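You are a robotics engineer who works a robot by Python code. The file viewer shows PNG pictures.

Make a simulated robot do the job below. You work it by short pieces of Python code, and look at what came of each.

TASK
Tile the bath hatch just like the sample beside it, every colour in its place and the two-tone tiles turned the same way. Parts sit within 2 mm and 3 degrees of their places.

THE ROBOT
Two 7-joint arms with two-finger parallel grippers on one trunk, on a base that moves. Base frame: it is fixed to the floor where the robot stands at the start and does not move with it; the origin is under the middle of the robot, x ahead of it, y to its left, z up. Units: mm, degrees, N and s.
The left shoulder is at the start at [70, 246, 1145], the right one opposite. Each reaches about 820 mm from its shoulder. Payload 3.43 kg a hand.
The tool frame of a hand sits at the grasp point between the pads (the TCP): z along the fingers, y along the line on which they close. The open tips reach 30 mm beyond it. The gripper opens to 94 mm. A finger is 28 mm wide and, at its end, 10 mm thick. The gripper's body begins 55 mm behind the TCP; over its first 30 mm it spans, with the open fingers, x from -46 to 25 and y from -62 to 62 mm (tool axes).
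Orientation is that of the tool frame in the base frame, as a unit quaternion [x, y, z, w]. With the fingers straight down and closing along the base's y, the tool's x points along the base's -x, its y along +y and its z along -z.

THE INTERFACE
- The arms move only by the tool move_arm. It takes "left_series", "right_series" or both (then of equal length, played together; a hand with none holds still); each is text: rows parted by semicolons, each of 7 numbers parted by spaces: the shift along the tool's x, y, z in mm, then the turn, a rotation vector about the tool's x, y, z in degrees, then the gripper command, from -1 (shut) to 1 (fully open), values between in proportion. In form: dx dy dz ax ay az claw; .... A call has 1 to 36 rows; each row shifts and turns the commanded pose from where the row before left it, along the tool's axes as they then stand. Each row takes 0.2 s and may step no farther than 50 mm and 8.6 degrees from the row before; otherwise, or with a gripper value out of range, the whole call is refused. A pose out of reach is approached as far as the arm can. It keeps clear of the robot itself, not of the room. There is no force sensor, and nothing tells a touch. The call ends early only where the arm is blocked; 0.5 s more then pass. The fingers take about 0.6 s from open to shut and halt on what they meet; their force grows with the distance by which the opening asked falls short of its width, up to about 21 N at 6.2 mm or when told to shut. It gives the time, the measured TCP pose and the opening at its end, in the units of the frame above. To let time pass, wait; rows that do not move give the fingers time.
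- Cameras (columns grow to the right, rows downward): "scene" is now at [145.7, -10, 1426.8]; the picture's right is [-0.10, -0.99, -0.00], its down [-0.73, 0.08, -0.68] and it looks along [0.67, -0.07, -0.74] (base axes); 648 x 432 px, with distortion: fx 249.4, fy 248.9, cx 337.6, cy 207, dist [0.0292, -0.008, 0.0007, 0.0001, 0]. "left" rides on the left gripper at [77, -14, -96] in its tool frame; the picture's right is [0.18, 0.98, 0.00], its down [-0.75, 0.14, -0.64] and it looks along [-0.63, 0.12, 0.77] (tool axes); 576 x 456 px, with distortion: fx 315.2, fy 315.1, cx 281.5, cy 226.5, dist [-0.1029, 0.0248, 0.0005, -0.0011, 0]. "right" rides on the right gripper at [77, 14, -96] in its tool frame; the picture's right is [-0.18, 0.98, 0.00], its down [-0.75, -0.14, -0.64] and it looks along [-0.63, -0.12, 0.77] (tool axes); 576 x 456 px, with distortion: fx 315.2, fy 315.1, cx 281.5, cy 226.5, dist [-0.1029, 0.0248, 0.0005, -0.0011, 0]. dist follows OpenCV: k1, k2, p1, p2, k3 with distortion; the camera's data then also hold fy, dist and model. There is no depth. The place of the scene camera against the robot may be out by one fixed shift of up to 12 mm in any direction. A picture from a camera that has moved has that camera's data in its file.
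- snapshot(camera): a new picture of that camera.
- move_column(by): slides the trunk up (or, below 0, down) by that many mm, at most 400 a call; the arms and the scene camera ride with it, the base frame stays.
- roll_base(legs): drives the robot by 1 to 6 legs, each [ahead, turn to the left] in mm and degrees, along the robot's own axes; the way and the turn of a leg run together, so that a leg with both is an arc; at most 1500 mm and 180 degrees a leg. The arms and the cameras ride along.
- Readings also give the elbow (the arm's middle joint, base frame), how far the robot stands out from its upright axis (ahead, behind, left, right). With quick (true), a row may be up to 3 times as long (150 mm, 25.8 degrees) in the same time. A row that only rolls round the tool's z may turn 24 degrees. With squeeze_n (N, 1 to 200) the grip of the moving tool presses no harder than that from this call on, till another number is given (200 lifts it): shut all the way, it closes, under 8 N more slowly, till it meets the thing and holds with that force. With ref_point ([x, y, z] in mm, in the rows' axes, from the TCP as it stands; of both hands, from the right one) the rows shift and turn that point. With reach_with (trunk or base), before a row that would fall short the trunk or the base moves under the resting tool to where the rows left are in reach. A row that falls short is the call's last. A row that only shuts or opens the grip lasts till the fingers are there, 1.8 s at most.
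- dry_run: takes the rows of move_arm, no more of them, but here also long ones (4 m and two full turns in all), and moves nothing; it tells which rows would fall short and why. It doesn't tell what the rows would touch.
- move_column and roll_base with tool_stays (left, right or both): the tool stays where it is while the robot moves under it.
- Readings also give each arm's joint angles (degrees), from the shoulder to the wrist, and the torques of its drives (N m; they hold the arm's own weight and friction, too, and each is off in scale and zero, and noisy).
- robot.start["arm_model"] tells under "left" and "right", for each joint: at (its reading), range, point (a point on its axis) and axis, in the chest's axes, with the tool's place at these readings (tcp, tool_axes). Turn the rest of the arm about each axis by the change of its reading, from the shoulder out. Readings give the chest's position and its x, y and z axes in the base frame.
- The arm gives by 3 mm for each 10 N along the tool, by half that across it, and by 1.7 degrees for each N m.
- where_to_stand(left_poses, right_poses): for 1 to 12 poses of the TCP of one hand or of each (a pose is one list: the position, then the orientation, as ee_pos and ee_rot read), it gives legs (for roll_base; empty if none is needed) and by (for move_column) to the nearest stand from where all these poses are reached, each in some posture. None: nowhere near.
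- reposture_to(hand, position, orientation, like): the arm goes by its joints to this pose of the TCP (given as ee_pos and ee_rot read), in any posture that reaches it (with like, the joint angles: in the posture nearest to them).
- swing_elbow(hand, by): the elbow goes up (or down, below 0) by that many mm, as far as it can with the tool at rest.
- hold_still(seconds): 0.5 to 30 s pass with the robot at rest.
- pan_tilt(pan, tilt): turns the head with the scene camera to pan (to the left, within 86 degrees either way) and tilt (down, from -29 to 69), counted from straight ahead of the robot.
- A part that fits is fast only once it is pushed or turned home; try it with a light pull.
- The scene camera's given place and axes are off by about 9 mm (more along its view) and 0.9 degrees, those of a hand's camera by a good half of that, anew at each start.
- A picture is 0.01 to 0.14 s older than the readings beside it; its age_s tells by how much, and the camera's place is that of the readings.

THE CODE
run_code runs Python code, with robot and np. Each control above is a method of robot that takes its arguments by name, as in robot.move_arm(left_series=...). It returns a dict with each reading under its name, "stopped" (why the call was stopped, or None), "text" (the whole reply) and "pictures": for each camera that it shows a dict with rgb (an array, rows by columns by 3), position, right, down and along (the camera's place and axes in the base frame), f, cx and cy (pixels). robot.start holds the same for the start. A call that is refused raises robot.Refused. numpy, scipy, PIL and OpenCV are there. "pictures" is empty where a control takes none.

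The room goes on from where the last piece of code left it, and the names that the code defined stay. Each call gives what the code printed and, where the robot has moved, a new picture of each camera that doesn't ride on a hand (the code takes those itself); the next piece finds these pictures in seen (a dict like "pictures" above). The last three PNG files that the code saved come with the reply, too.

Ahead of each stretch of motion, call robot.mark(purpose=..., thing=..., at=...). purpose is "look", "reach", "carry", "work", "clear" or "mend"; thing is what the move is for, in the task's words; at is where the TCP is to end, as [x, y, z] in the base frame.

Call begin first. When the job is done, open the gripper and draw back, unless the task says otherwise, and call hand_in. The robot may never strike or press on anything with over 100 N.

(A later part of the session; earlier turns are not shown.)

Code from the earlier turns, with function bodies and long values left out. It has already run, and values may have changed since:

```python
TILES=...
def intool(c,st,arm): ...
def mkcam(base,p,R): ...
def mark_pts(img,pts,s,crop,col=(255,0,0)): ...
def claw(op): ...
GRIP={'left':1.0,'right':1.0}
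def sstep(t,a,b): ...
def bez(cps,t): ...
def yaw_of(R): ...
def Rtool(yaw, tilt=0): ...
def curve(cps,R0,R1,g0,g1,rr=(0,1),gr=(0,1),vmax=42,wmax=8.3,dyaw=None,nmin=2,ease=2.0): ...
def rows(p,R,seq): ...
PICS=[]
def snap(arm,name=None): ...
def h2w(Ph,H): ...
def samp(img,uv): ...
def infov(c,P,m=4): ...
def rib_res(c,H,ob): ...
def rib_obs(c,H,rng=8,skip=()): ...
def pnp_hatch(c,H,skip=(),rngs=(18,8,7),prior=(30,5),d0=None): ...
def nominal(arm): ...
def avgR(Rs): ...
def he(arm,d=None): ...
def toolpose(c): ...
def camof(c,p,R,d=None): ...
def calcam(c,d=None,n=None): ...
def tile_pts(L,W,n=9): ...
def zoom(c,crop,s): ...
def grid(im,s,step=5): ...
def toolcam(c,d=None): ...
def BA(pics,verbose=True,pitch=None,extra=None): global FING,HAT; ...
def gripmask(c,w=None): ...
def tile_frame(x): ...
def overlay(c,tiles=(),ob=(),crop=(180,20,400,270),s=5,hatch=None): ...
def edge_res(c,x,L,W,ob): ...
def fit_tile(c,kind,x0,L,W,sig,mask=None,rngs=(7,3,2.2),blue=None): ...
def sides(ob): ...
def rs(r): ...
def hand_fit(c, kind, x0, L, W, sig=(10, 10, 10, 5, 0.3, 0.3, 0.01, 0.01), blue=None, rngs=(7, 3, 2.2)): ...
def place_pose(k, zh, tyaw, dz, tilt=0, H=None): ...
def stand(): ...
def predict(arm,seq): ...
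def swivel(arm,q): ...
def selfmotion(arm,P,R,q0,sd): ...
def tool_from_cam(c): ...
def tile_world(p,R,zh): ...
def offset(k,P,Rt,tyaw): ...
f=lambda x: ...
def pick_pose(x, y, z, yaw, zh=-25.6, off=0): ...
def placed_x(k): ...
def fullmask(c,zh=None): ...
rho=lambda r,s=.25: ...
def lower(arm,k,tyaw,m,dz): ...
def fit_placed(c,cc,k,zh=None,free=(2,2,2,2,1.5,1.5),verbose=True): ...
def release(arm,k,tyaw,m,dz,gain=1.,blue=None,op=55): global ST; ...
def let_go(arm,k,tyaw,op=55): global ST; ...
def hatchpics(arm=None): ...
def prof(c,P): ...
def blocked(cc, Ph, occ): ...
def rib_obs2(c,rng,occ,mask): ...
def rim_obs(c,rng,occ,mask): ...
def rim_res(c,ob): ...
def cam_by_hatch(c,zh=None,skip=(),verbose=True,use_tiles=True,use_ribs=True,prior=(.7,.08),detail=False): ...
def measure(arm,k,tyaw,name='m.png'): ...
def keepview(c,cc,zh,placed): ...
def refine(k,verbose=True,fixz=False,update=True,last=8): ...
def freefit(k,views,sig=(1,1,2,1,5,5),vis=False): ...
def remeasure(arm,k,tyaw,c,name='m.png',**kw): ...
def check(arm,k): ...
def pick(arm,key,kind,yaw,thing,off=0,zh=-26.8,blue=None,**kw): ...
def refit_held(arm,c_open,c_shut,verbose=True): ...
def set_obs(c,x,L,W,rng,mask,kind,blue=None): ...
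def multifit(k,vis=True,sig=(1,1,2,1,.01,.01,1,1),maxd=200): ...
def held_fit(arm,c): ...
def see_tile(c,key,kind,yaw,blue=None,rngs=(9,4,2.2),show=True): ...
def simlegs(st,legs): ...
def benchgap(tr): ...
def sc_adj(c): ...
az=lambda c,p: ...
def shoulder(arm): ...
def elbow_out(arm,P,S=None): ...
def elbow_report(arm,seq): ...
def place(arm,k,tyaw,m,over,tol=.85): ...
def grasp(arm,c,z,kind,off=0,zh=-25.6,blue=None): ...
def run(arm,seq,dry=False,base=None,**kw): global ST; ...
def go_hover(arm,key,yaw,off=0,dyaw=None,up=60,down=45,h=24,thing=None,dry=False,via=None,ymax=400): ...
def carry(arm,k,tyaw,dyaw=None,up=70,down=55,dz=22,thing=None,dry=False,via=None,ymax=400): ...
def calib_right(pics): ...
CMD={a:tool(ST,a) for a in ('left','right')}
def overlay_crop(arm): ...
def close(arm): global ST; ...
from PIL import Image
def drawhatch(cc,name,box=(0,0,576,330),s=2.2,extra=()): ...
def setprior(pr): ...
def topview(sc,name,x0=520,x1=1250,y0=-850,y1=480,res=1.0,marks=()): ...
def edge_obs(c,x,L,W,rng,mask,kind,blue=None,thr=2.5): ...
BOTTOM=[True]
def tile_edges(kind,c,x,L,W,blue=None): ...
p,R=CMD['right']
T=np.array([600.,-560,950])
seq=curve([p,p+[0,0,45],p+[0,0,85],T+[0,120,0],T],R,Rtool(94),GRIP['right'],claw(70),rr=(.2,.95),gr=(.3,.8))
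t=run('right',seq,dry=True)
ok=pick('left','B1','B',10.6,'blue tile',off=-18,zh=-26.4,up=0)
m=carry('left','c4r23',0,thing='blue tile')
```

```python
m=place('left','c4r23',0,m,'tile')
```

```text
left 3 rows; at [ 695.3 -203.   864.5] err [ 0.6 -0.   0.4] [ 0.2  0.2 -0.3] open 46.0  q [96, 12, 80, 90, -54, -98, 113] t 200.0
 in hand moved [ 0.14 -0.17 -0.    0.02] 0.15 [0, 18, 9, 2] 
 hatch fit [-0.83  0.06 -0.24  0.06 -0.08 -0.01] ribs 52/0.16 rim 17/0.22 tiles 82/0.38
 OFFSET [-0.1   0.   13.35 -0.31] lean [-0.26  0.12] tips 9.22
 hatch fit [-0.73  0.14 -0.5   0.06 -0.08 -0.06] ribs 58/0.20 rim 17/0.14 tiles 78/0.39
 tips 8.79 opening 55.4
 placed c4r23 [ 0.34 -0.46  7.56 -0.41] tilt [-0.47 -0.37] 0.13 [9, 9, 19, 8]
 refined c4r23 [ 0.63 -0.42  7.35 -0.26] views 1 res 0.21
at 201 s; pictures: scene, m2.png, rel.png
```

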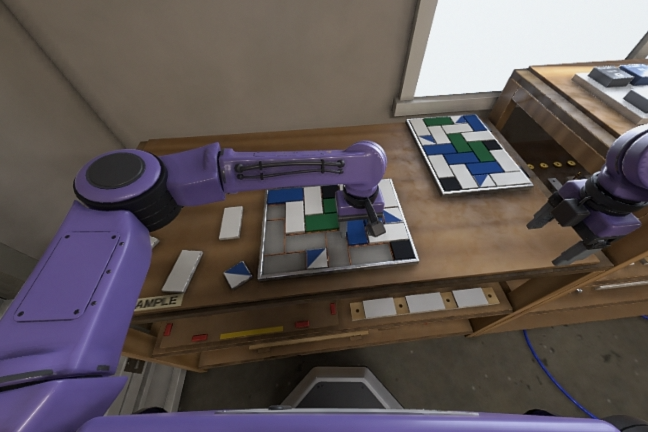

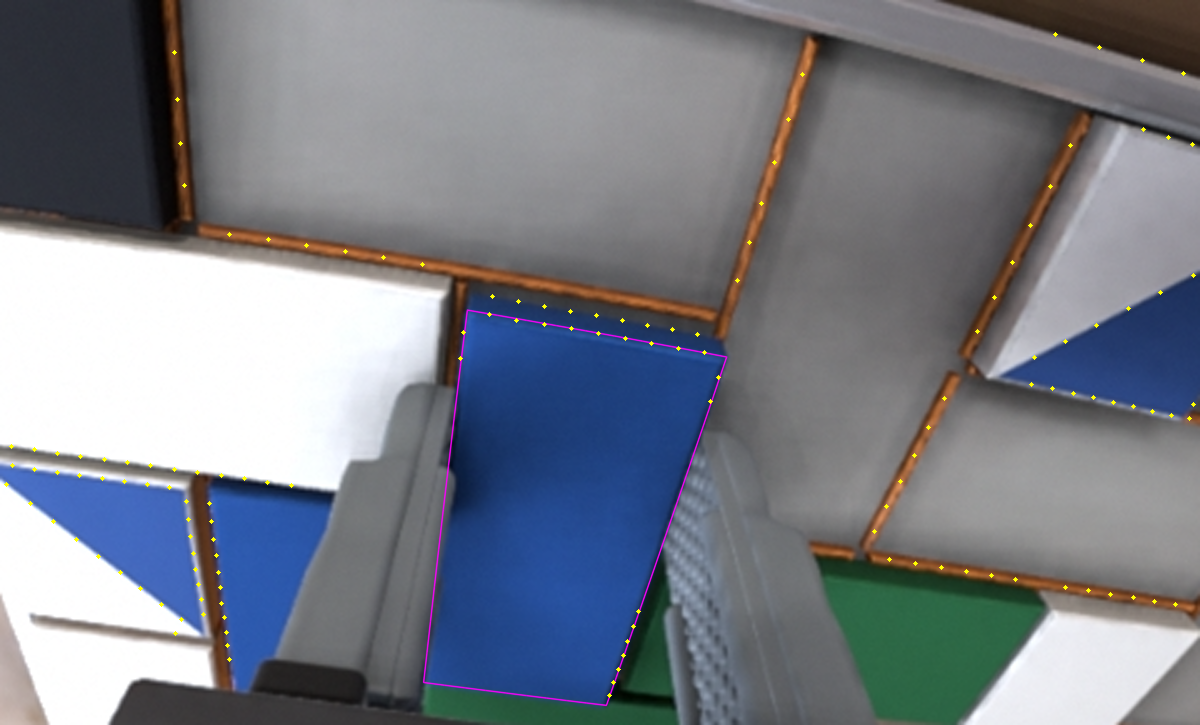

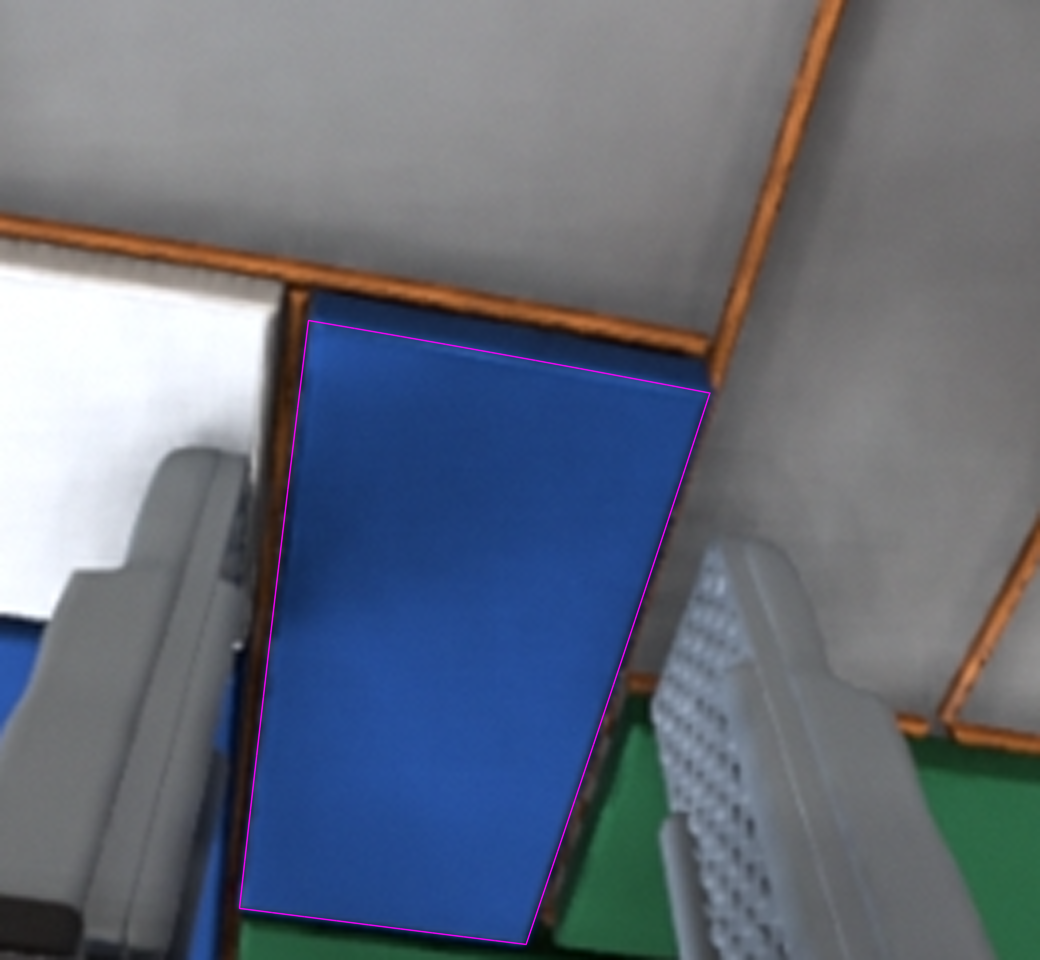

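```python
for k in ['r3c56','r4c2','r2c23','c5r12','r2c6']: multifit(k,vis=False)
for k in ['r3c56','r4c2','c5r12']: refine(k)
go_hover('left','B2',-37.4,dry=True)
```

```text
r3c56 [-0.64 -0.62  8.13  0.09] size [95.91 46.32] +- [0.14 0.57 0.38 0.2  0.01 0.01 0.91 0.31] 0.17
    released r3c56 [([0.0, -1.0], 0.13), ([0.0, 1.0], -0.06), ([1.0, 0.0], 0.07)]
    over c4r23 [([0.0, -1.0], -0.08)]
    over c4r23 [([0.0, -1.0], -0.03)]
    released c4r23 [([0.0, -1.0], 0.0)]
r4c2 [ 0.28  0.01  7.81 -0.05] size [46.47 46.36] +- [0.1  0.52 0.62 0.24 0.01 0.01 0.38 0.23] 0.12
    released r4c2 [([-0.7, 0.7], -0.25), ([0.0, -1.0], -0.03), ([0.0, 1.0], 1.43), ([1.0, 0.0], -0.17)]
    over c4r23 [([-0.7, 0.7], 0.04), ([0.0, -1.0], 0.05), ([0.0, 1.0], -0.12), ([1.0, 0.0], 0.08)]
    over c4r23 [([-0.7, 0.7], 0.08), ([0.0, -1.0], -0.01), ([0.0, 1.0], 0.01), ([1.0, 0.0], 0.06)]
    released c4r23 [([-0.7, 0.7], 0.12), ([0.0, -1.0], -0.03), ([0.0, 1.0], 0.06), ([1.0, 0.0], 0.06)]
r2c23 [-0.42  0.09  8.24 -0.  ] size [95.85 46.15] +- [0.12 0.13 0.23 0.18 0.01 0.01 0.26 0.23] 0.15
    released r2c23 [([0.0, -1.0], 0.02), ([0.0, 1.0], -0.01), ([1.0, 0.0], 0.27)]
    over r4c2 [([-1.0, 0.0], -0.05), ([0.0, -1.0], 0.07), ([1.0, 0.0], -0.07)]
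    over r4c2 [([-1.0, 0.0], -0.07), ([0.0, -1.0], -0.08), ([1.0, 0.0], -0.12)]
    released r4c2 [([-1.0, 0.0], 0.16), ([0.0, -1.0], 0.06), ([1.0, 0.0], -0.17)]
c5r12 [-0.17  0.19  7.55  0.08] size [95.75 46.28] +- [0.7  0.12 0.67 0.18 0.01 0.01 0.93 0.33] 0.21
    released c5r12 [([0.0, -1.0], 0.13), ([0.0, 1.0], -0.02), ([1.0, 0.0], 0.13)]
    over r3c56 [([0.0, 1.0], 0.32), ([1.0, 0.0], -0.2)]
    over c4r23 [([0.0, -1.0], 0.05)]
    over c4r23 [([0.0, -1.0], -0.19)]
    released c4r23 [([0.0, -1.0], -0.15)]
r2c6 [-0.26 -0.37  7.43 -0.08] size [46.37 46.66] +- [0.05 0.04 0.08 0.12 0.01 0.01 0.09 0.09] 0.2
    released r2c6 [([-1.0, 0.0], -0.19), ([0.0, -1.0], 2.23), ([0.0, 1.0], -0.08), ([0.7, -0.7], -0.04), ([1.0, 0.0], 0.13)]
    over c6r01 [([0.0, -1.0], 0.01), ([0.0, 1.0], -0.45), ([0.7, -0.7], -0.06), ([1.0, 0.0], 1.21)]
    over c6r01 [([0.0, -1.0], 0.1), ([0.0, 1.0], -0.28), ([0.7, -0.7], -0.21)]
    over c6r01 [([0.0, -1.0], -0.02), ([0.0, 1.0], -0.25), ([0.7, -0.7], -0.38)]
    released c6r01 [([0.0, -1.0], -0.04), ([0.0, 1.0], -0.32), ([0.7, -0.7], -0.36), ([1.0, 0.0], -0.23)]
    over r0c45 [([-1.0, 0.0], -0.47), ([0.0, 1.0], 0.04), ([0.7, -0.7], 0.19)]
    over r0c45 [([0.0, 1.0], 0.04), ([0.7, -0.7], 0.4)]
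    released r0c45 [([0.0, 1.0], -0.04), ([0.7, -0.7], 0.21)]
    over r4c6 [([-1.0, 0.0], -0.34), ([0.0, 1.0], 0.18), ([0.7, -0.7], -0.18), ([1.0, 0.0], 0.08)]
    over r4c6 [([-1.0, 0.0], -0.27), ([0.0, 1.0], 0.06), ([0.7, -0.7], -0.05), ([1.0, 0.0], -0.07)]
    released r4c6 [([-1.0, 0.0], -0.26), ([0.0, 1.0], 0.13), ([0.7, -0.7], -0.12), ([1.0, 0.0], -0.05)]
    over c5r12 [([-1.0, 0.0], 0.3), ([0.7, -0.7], 0.03), ([1.0, 0.0], -0.17)]
    over c5r12 [([-1.0, 0.0], 0.15), ([0.7, -0.7], -0.02), ([1.0, 0.0], -0.3)]
    over c5r12 [([-1.0, 0.0], 0.37), ([0.0, 1.0], -0.04), ([0.7, -0.7], 0.14), ([1.0, 0.0], -0.07)]
    released c5r12 [([-1.0, 0.0], 0.25), ([0.0, 1.0], 0.23), ([0.7, -0.7], -0.14), ([1.0, 0.0], -0.21)]
    over r3c56 [([0.0, 1.0], 0.25), ([0.7, -0.7], 0.14), ([1.0, 0.0], 0.25)]
    over r3c56 [([0.0, 1.0], 0.38), ([0.7, -0.7], 0.13), ([1.0, 0.0], 0.07)]
    released r3c56 [([-1.0, 0.0], -0.61), ([0.0, 1.0], 0.26), ([0.7, -0.7], 0.01), ([1.0, 0.0], 0.0)]
    over c4r23 [([-1.0, 0.0], -0.06), ([0.0, 1.0], 0.01), ([0.7, -0.7], -0.27), ([1.0, 0.0], -0.01)]
    over c4r23 [([-1.0, 0.0], -0.11), ([0.0, 1.0], -0.09), ([0.7, -0.7], 0.02), ([1.0, 0.0], -0.08)]
    released c4r23 [([-1.0, 0.0], -0.14), ([0.0, 1.0], -0.05), ([0.7, -0.7], -0.05), ([1.0, 0.0], -0.03)]
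 refined r3c56 [ 0.    0.    7.39 -0.03] views 3 res 0.07
 refined r4c2 [ 0.26 -0.04  7.91 -0.03] views 4 res 0.09
 refined c5r12 [-0.    0.02  7.42  0.07] views 3 res 0.17
 worst elbow [ 556.  261. 1083.] wrist distance 474..597
14 every row is in reach
at 201 s; pictures: scene
```

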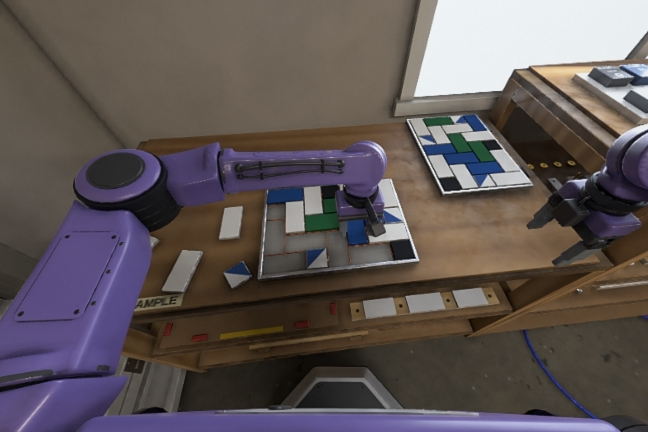

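```python
ok=pick('left','B2','B',-37.4,'blue tile',zh=-26.4); print(ok)
```

```text
worst elbow [ 556.  261. 1083.] wrist distance 474..597
left 14 rows; at [902.1 203.6 868.8] err [-1.2  0.5 -1.2] [-0. -0. -0.] open 63.9  q [86, 38, 96, 46, -60, -110, 9] t 204.1
 tile [902.61 209.78 820.46 -37.6    0.     0.    95.8   46.18] 0.12 [9, 10, 19, 19] z by size 820.55
left 4 rows; at [901.5 210.5 848.1] err [-1.1  0.7  1.2] [0.1 0.1 0. ] open 59.3  q [84, 38, 96, 45, -61, -106, 6] t 205.5
 open [ -0.23   0.06 -27.13  -0.02  -0.26  -0.01  95.8   46.15] 0.16 [9, 18, 19, 19]
 depth open -27.01 by bench -27.98 -> held [ -0.25  -0.19 -26.86   0.08  -0.01  -0.    95.83  46.1 ] 0.24 [8, 18, 9, 6]
 opening 46.1
True
at 206 s; pictures: scene, hover.png, grip.png
```

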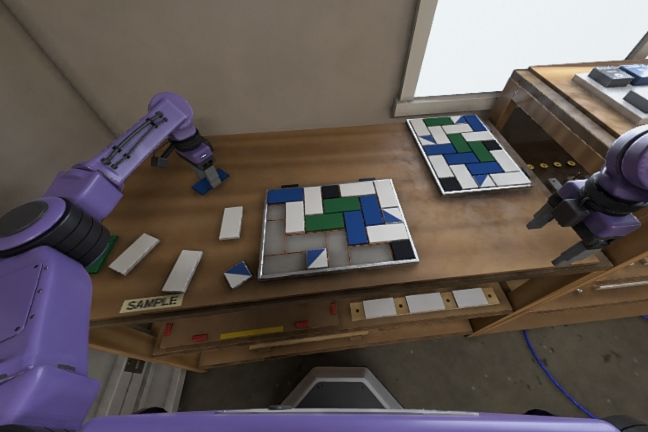

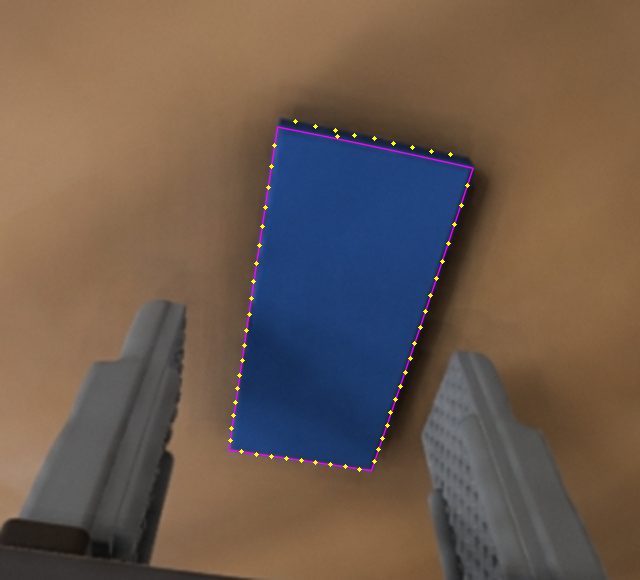

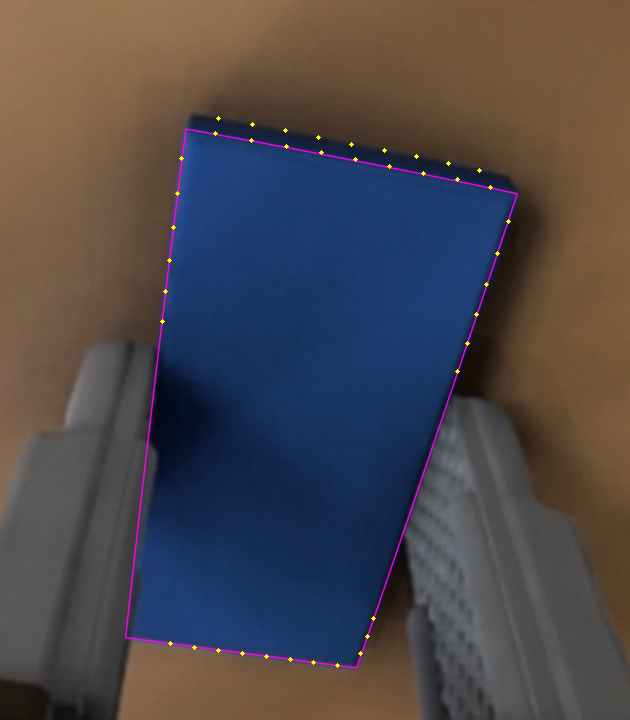

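```python
m=carry('left','c3r34',0,thing='blue tile')
```

```text
worst elbow [ 544.  278. 1084.] wrist distance 425..597
left 14 rows; at [ 657.7 -156.   873.4] err [-0.6 -0.5 -0.6] [ 0.2  0.  -0.1] open 46.1  q [97, 23, 81, 106, -54, -99, 119] t 209.7
 in hand moved [ 0.13 -0.06  0.    0.  ] 0.19 [0, 18, 7, 6] 
 hatch fit [-0.1   0.14  0.25 -0.02  0.05  0.01] ribs 37/0.21 rim 0 tiles 53/0.47
 OFFSET [-0.01 -0.   21.99 -0.07] lean [-0.02  0.28] tips 18.85
at 210 s; pictures: scene, m.png
```

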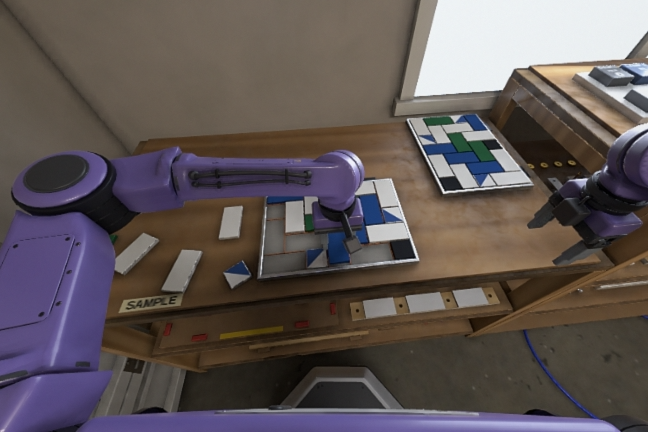

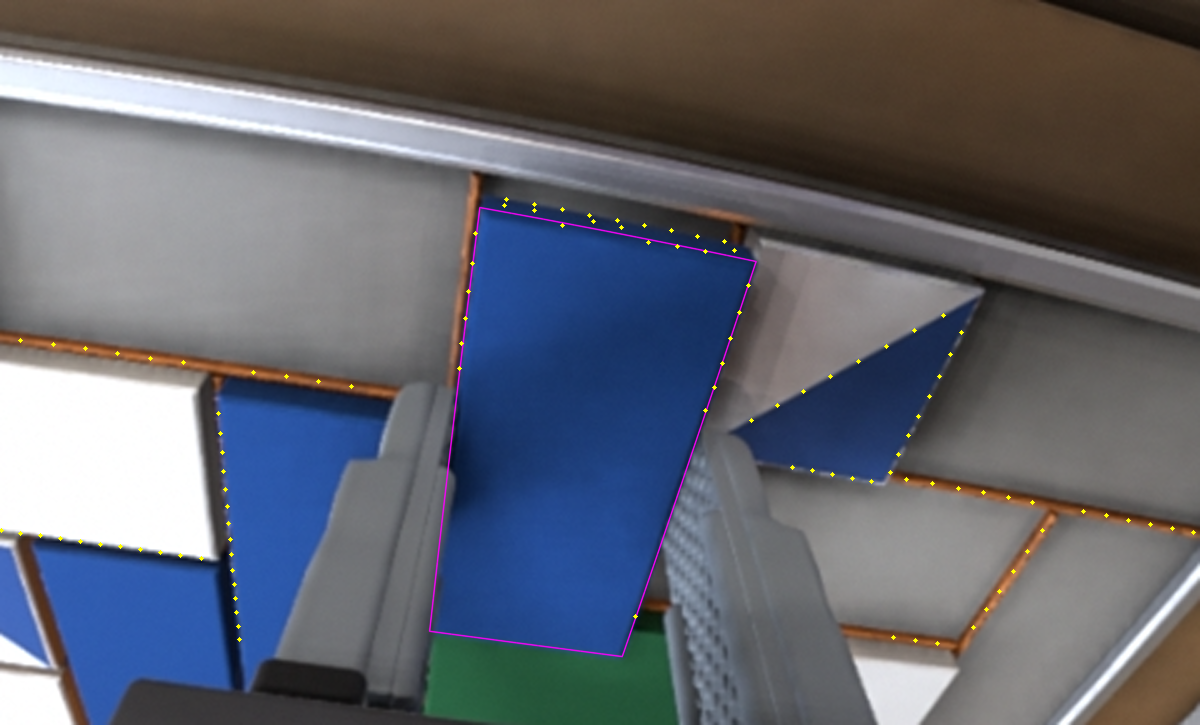

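```python
m=place('left','c3r34',0,m,'tile')
```

```text
left 3 rows; at [ 657.5 -154.5  864.5] err [-0.8  1.   0.4] [-0.2 -0.  -0.2] open 46.1  q [96, 23, 81, 106, -56, -98, 118] t 210.7
 in hand moved [ 0.13 -0.06  0.    0.01] 0.18 [0, 18, 9, 6] 
 hatch fit [ 0.92  0.04  0.26 -0.04  0.01 -0.08] ribs 36/0.18 rim 0 tiles 47/0.32
 OFFSET [ 0.45 -0.25 13.01 -0.09] lean [-0.   -0.23] tips 9.87
 hatch fit [ 0.8   0.05  0.   -0.04  0.02 -0.08] ribs 36/0.21 rim 0 tiles 44/0.34
 tips 9.36 opening 55.0
 placed c3r34 [-0.36 -0.6   8.51 -0.2 ] tilt [ 0.08 -0.62] 0.21 [9, 9, 19, 9]
 refined c3r34 [ 0.54 -0.41  7.35 -0.04] views 1 res 0.33
at 211 s; pictures: scene, m2.png, rel.png
```

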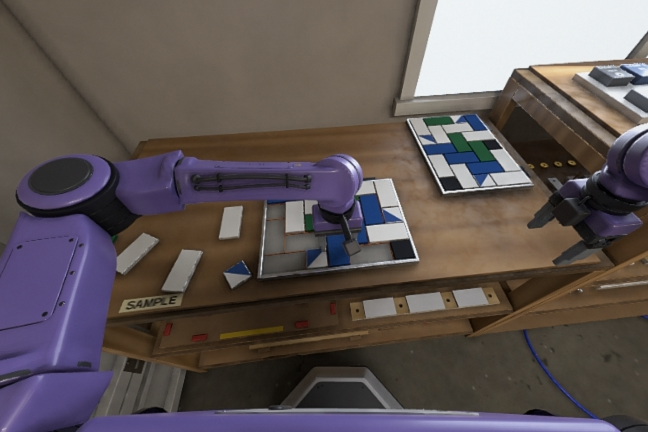

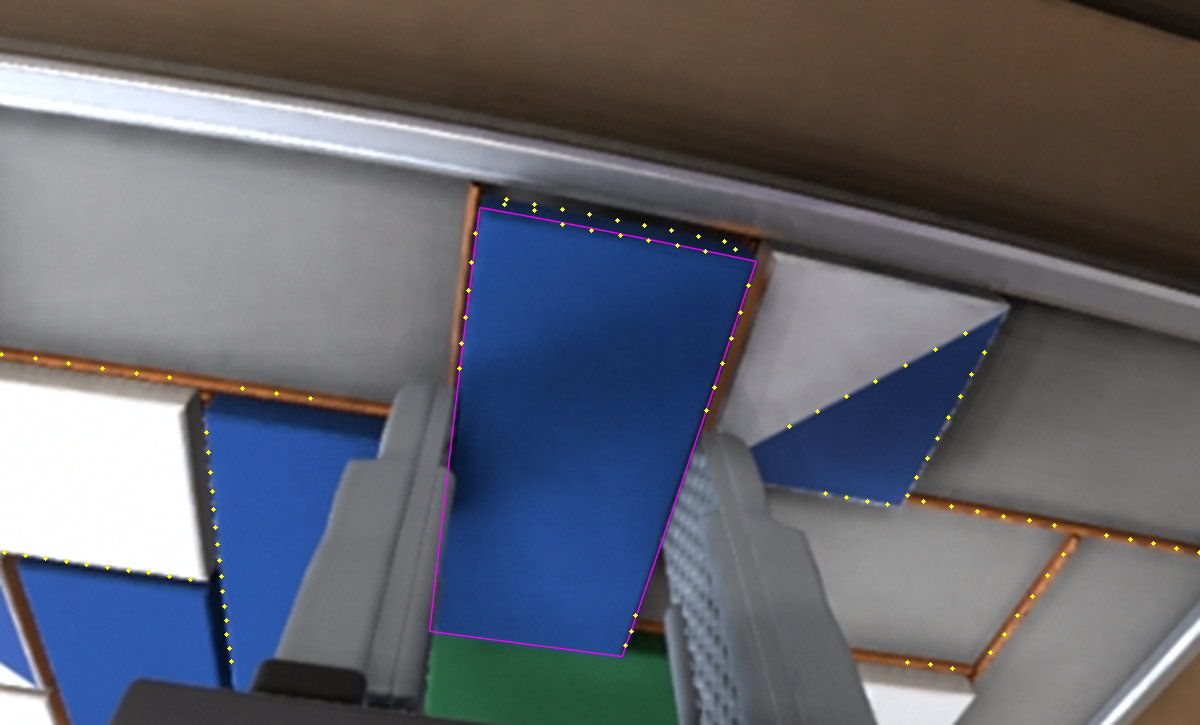

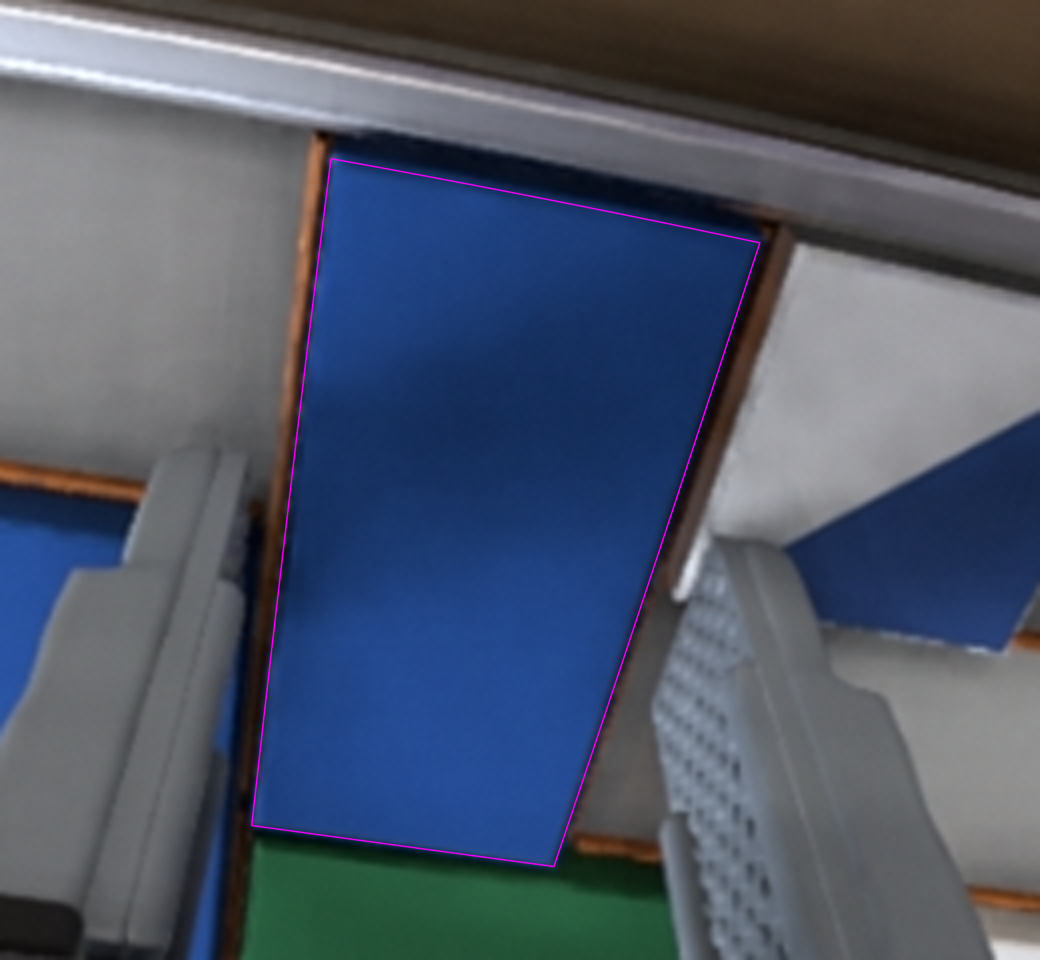

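```python
ok=pick('left','W3','W',4.6,'white tile',zh=-26.2); print(ok)
```

```text
worst elbow [ 490.  328. 1068.] wrist distance 406..436
left 10 rows; at [749.8 117.7 869.9] err [-0.6  1.9 -0.1] [-0.1 -0.   0.1] open 62.6  q [92, 62, 85, 103, -57, -104, 82] t 214.0
 tile [749.   115.45 820.57   5.09  -0.     0.    96.22  46.22] 0.11 [9, 9, 19, 19] z by size 820.74
left 4 rows; at [750.1 115.2 846.4] err [ 1.1 -0.2 -0.4] [-0.2  0.1 -0.1] open 59.7  q [90, 61, 84, 103, -60, -101, 81] t 215.2
 open [ -0.25   0.93 -26.67  -0.09  -0.14  -0.03  96.2   46.2 ] 0.12 [9, 9, 19, 19]
 depth open -26.58 by bench -26.29 -> held [ -0.42  -0.19 -26.1   -0.01  -0.     0.    96.21  46.22] 0.13 [8, 9, 9, 6]
 opening 45.7
True
at 216 s; pictures: scene, hover.png, grip.png
```

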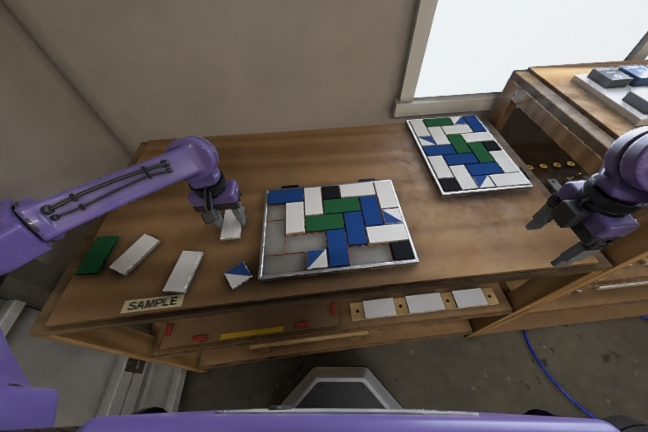

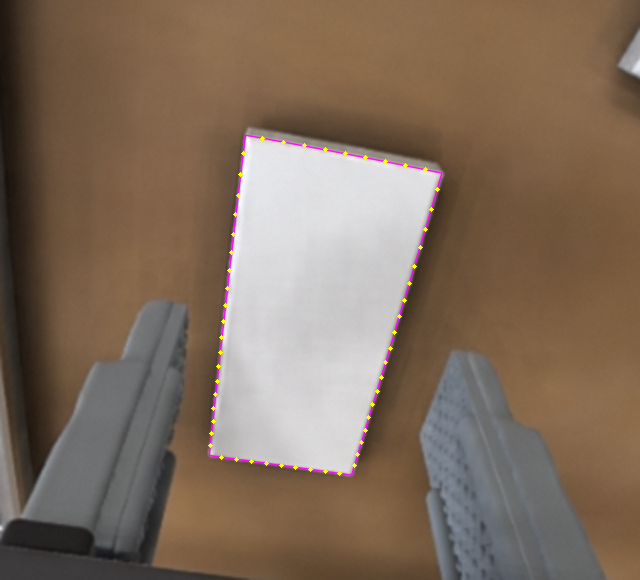

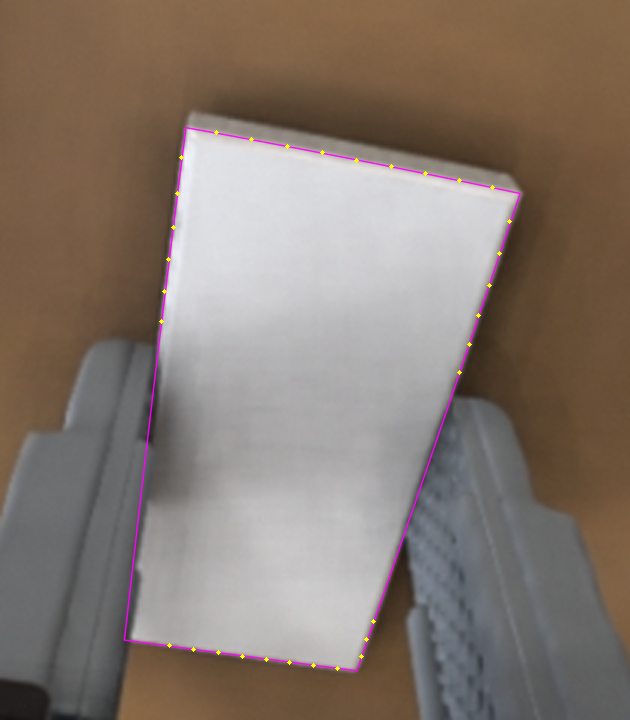

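```python
m=carry('left','r4c45',-90,thing='white tile')
```

```text
worst elbow [ 491.  329. 1066.] wrist distance 409..462
left 15 rows; at [ 639.9 -232.4  873.2] err [ 1.2  0.1 -0. ] [-0.2 -0.2  0.1] open 46.2  q [85, 9, 92, 96, -58, -112, 40] t 219.4
 in hand moved [ 0.43  0.18  0.   -0.01] 0.23 [8, 9, 6, 6] 
 hatch fit [-0.48 -0.25  0.11  0.02 -0.04 -0.  ] ribs 0 rim 8/0.14 tiles 78/0.33
 OFFSET [ 0.9 -0.8 21.9  0.1] lean [ 0.21 -0.15] tips 18.0
at 219 s; pictures: scene, m.png
```

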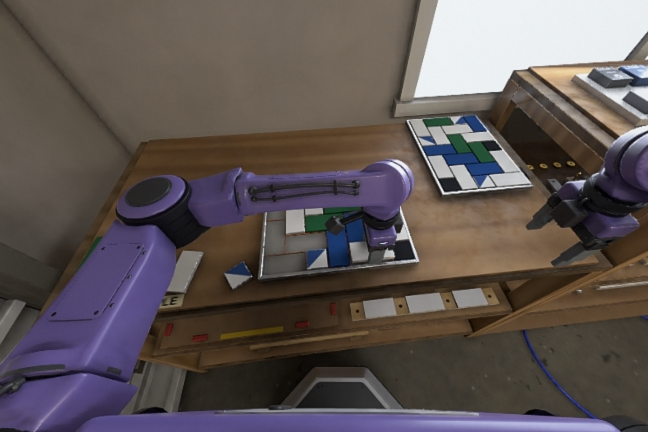

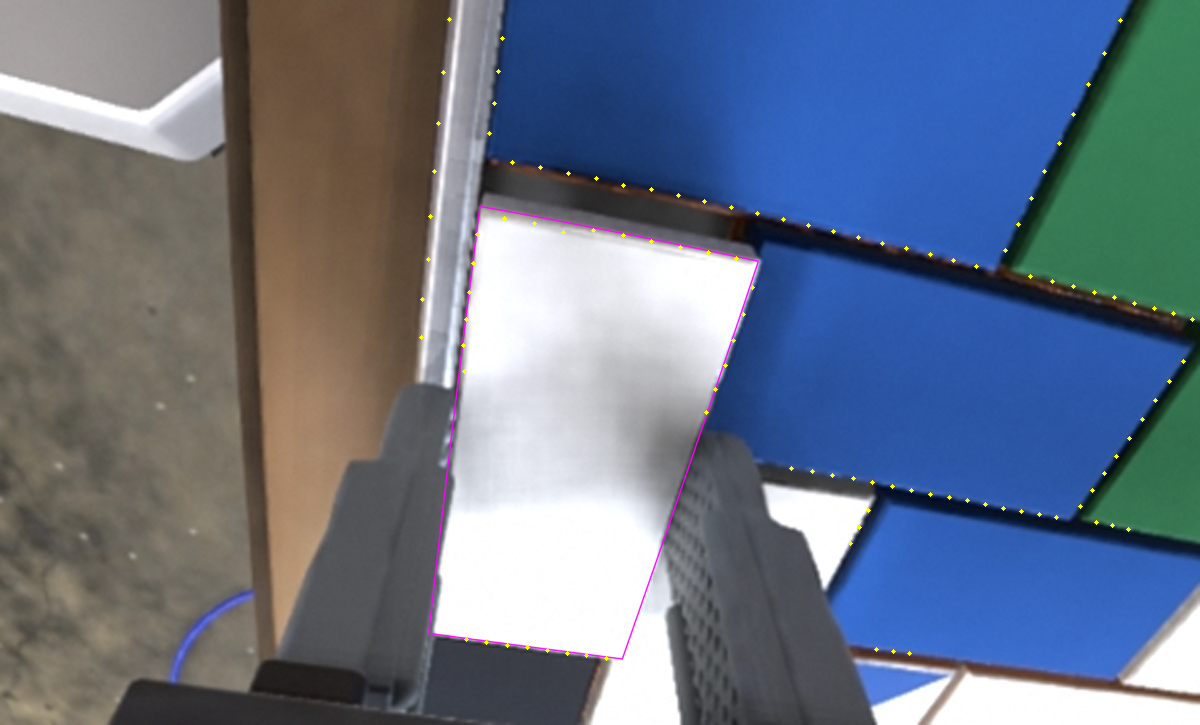

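```python
m=place('left','r4c45',-90,m,'tile')
```

```text
left 3 rows; at [ 639.2 -232.4  864.4] err [0.5 0.1 0.3] [-0.2  0.3  0.1] open 46.2  q [84, 9, 92, 96, -59, -111, 39] t 220.3
 in hand moved [0.29 0.17 0.   0.08] 0.26 [8, 9, 9, 6] 
 hatch fit [-0.36 -0.34  0.24  0.   -0.03 -0.  ] ribs 0 rim 8/0.17 tiles 70/0.29
 OFFSET [-0.06 -0.65 12.99  0.04] lean [-0.29 -0.12] tips 9.09
 hatch fit [-0.26  0.06  0.34  0.01 -0.04  0.04] ribs 0 rim 8/0.02 tiles 65/0.23
 tips 8.69 opening 55.0
 placed r4c45 [ 0.04 -1.47  6.27 -0.21] tilt [-0.4  -0.57] 0.45 [9, 9, 19, 17]
 refined r4c45 [-0.13 -0.56  7.35 -0.18] views 1 res 0.48
at 221 s; pictures: scene, m2.png, rel.png
```

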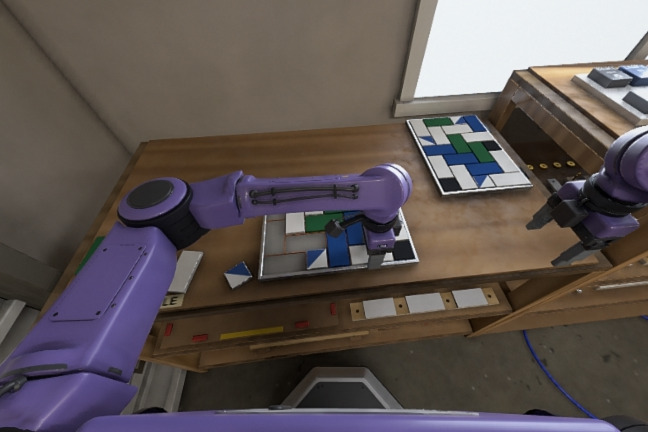

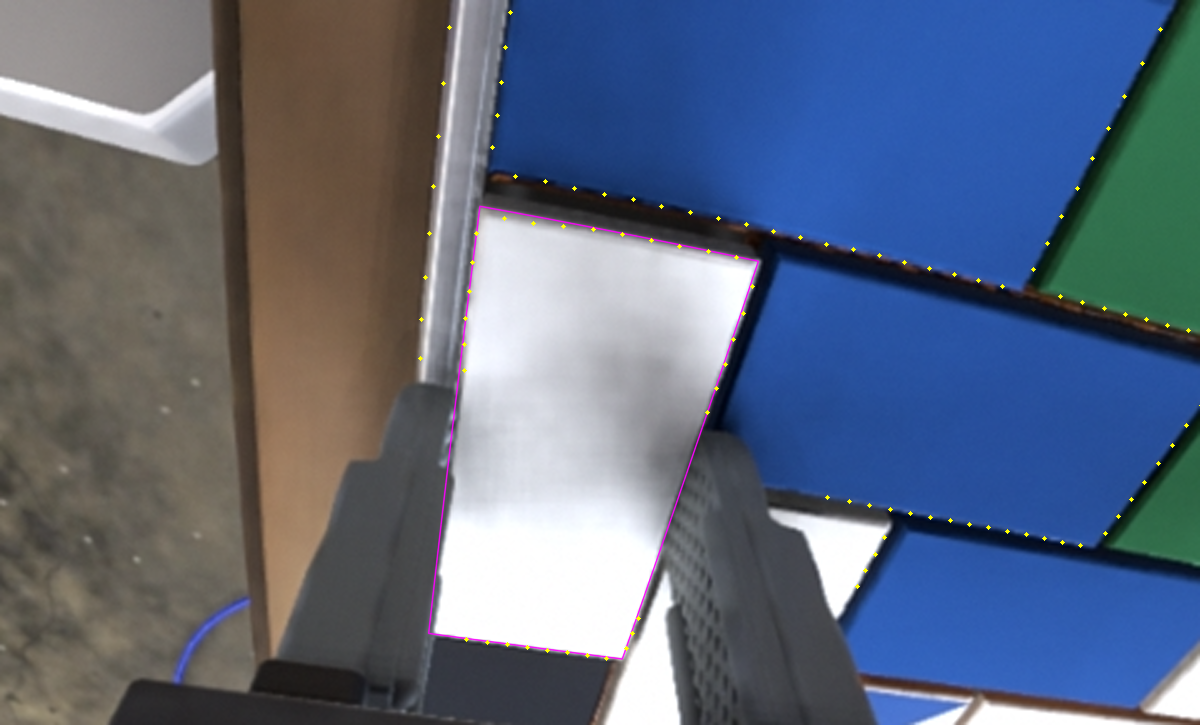

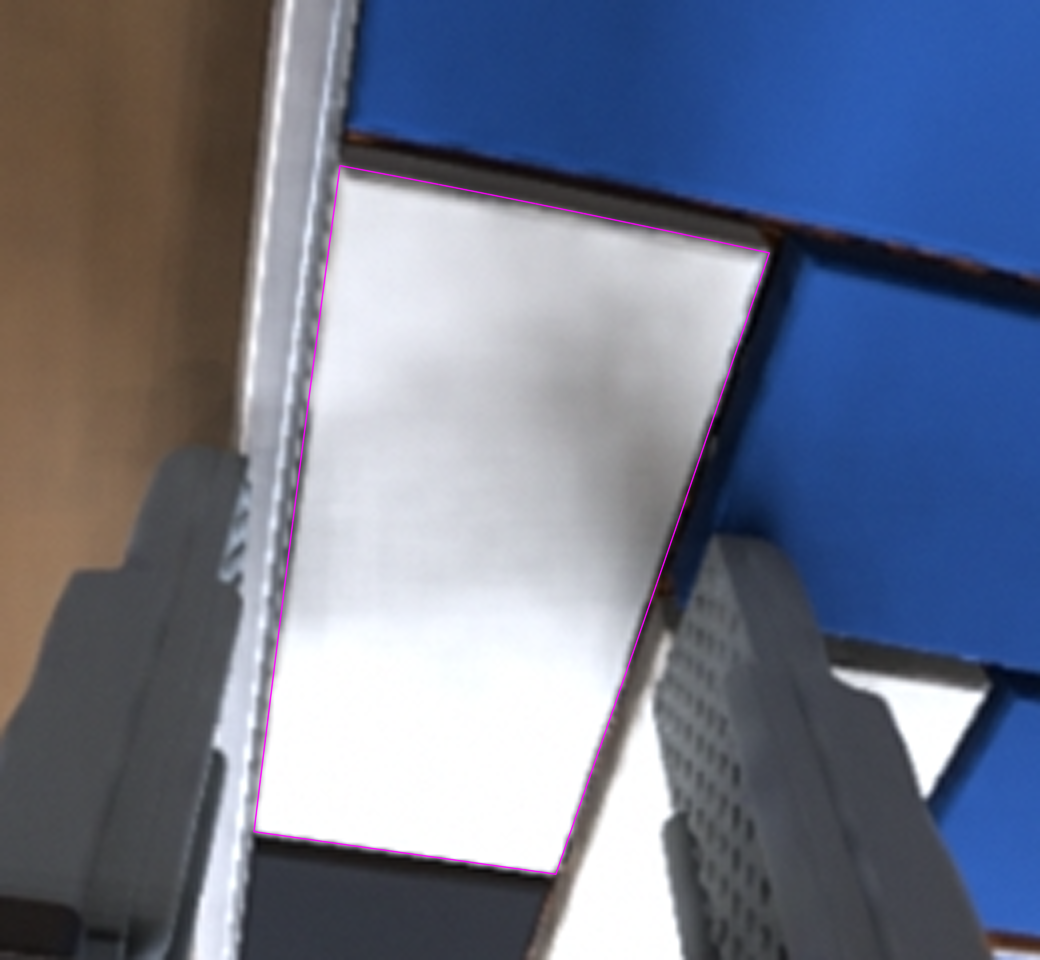

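```python
for k in ['c3r34','c4r23']: multifit(k,vis=False)
for k in ['W4','W5','G1','T1']:
    print(k); go_hover('left',k,TILES[k][2],dry=True)
```

```text
c3r34 [ 0.38 -0.39  7.38 -0.13] size [96.04 46.23] +- [0.2  0.08 0.58 0.11 0.01 0.01 0.43 0.32] 0.21
    released c3r34 [([0.0, -1.0], -0.4), ([0.0, 1.0], 0.04), ([1.0, 0.0], -0.24)]
    over r4c45 [([-1.0, 0.0], 0.0), ([0.0, -1.0], 0.04), ([1.0, 0.0], -0.01)]
    over r4c45 [([-1.0, 0.0], -0.02), ([0.0, -1.0], 0.05), ([1.0, 0.0], 0.07)]
    released r4c45 [([-1.0, 0.0], -0.03), ([0.0, -1.0], -0.1), ([1.0, 0.0], 0.05)]
c4r23 [ 0.49 -0.42  7.56 -0.51] size [95.73 45.9 ] +- [0.55 0.08 0.36 0.14 0.01 0.01 0.91 0.3 ] 0.19
    released c4r23 [([0.0, -1.0], -0.19), ([0.0, 1.0], -0.03), ([1.0, 0.0], -0.29)]
    over c3r34 [([0.0, -1.0], 0.34)]
    over c3r34 [([0.0, -1.0], 0.09)]
    released c3r34 [([0.0, -1.0], 0.15)]
    over r4c45 [([0.0, -1.0], -0.09), ([1.0, 0.0], 0.01)]
    over r4c45 [([0.0, -1.0], -0.16), ([1.0, 0.0], 0.1)]
    released r4c45 [([0.0, -1.0], -0.11), ([1.0, 0.0], 0.07)]
W4
 worst elbow [ 343.  387. 1071.] wrist distance 343..461
16 every row is in reach
W5
 worst elbow [ 348.  386. 1072.] wrist distance 311..461
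14 every row is in reach
G1
 worst elbow [ 337.  387. 1078.] wrist distance 342..475
18 every row is in reach
T1
 worst elbow [ 437.  362. 1072.] wrist distance 289..461
18 every row is in reach
at 221 s; pictures: scene
```

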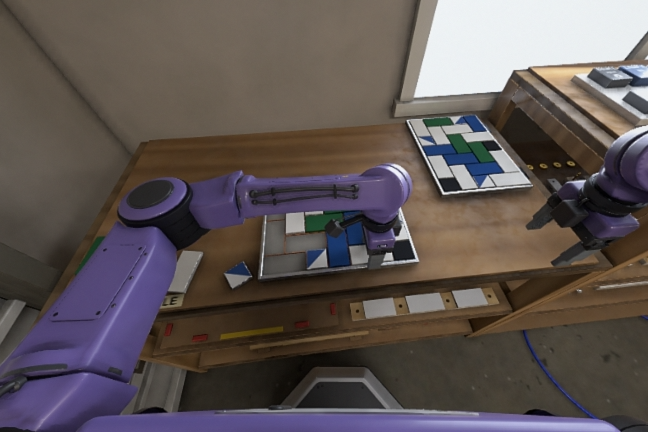

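```python
ok=pick('left','W4','W',-27.4,'white tile',zh=-26.2); print(ok)
```

```text
worst elbow [ 343.  387. 1071.] wrist distance 343..461
left 16 rows; at [671.5 320.9 869.5] err [-0.8  0.3 -0.5] [ 0.1  0.2 -0.3] open 63.6  q [91, 93, 86, 107, -57, -106, 22] t 224.7
 tile [670.81 323.08 820.36 -25.67  -0.    -0.    96.21  46.17] 0.12 [9, 9, 19, 19] z by size 820.29
left 4 rows; at [670.4 322.9 847.1] err [-0.4 -0.2  0.5] [ 0.2 -0.3  0. ] open 60.2  q [90, 93, 84, 107, -61, -101, 22] t 225.9
 open [ -0.1    0.29 -26.9   -0.11  -0.1   -0.11  96.2   46.2 ] 0.1 [9, 9, 19, 19]
 depth open -26.86 by bench -27.28 -> held [ -0.22  -0.17 -26.45   0.05  -0.01  -0.    96.23  46.19] 0.19 [8, 9, 9, 6]
 opening 46.1
True
at 226 s; pictures: scene, hover.png, grip.png
```

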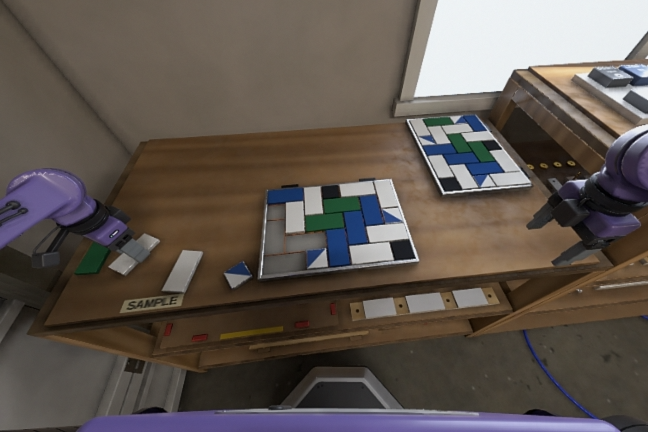

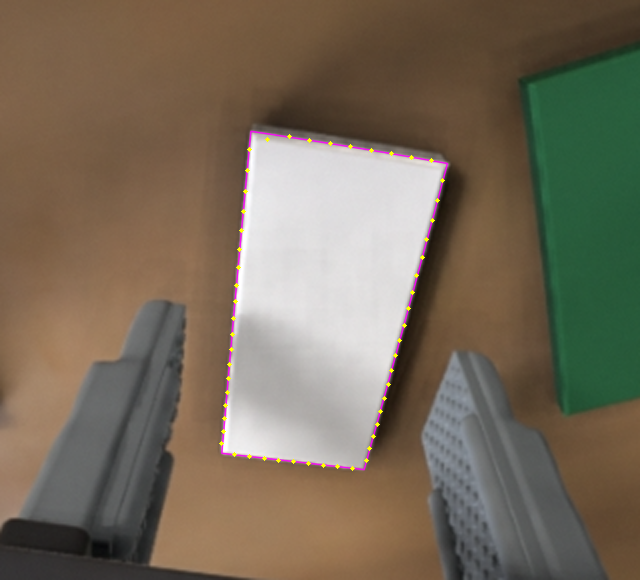

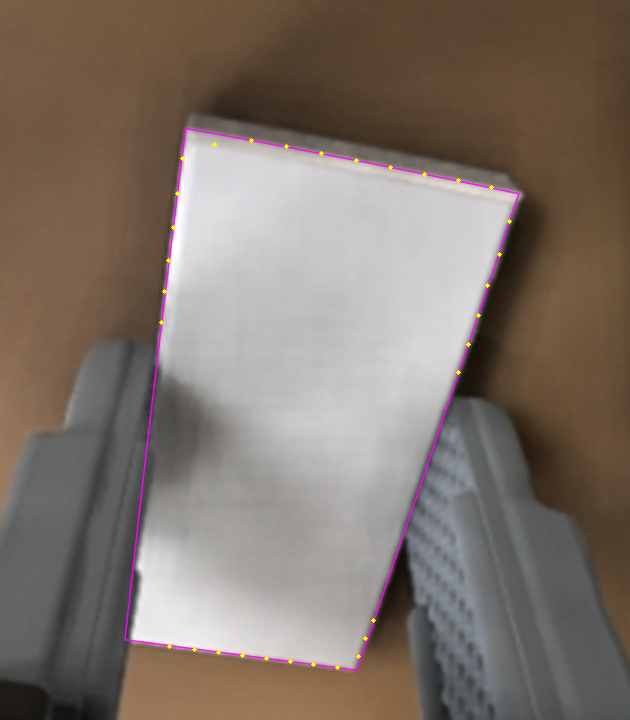

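```python
cH=[c for c in PICS if c['name']=='hover W4'][-1]
TILES['G1']=(672.,403.,-0.4)
z,ob,r_=see_tile(cH,'G1','G',-0.4,show=False)
Image.fromarray(cH['rgb']).resize((1152,912),Image.LANCZOS).save('full.png')
cW4=cH
m=carry('left','r3c12',-90,thing='white tile')
```

```text
tile [672.76 409.46 820.37   1.51  -0.    -0.    95.83  46.08] 0.28 [9, 18, 19, 23] z by size 820.27
 worst elbow [ 341.  388. 1064.] wrist distance 359..420
left 13 rows; at [680.1 -79.9 873.7] err [ 2.2 -0.5  0.1] [-0.2  0.1  0. ] open 46.1  q [84, 37, 94, 111, -58, -112, 26] t 229.6
 in hand moved [ 1.44  0.02 -0.01  0.08] 0.93 [8, 9, 9, 6] SLIP?
 hatch fit [-0.3   0.02  0.3   0.04 -0.12 -0.02] ribs 31/0.27 rim 20/0.18 tiles 63/0.79
 OFFSET [ 1.52 -0.88 22.73 -0.03] lean [-0.17 -0.22] tips 19.18
at 230 s; pictures: scene, full.png, m.png
```

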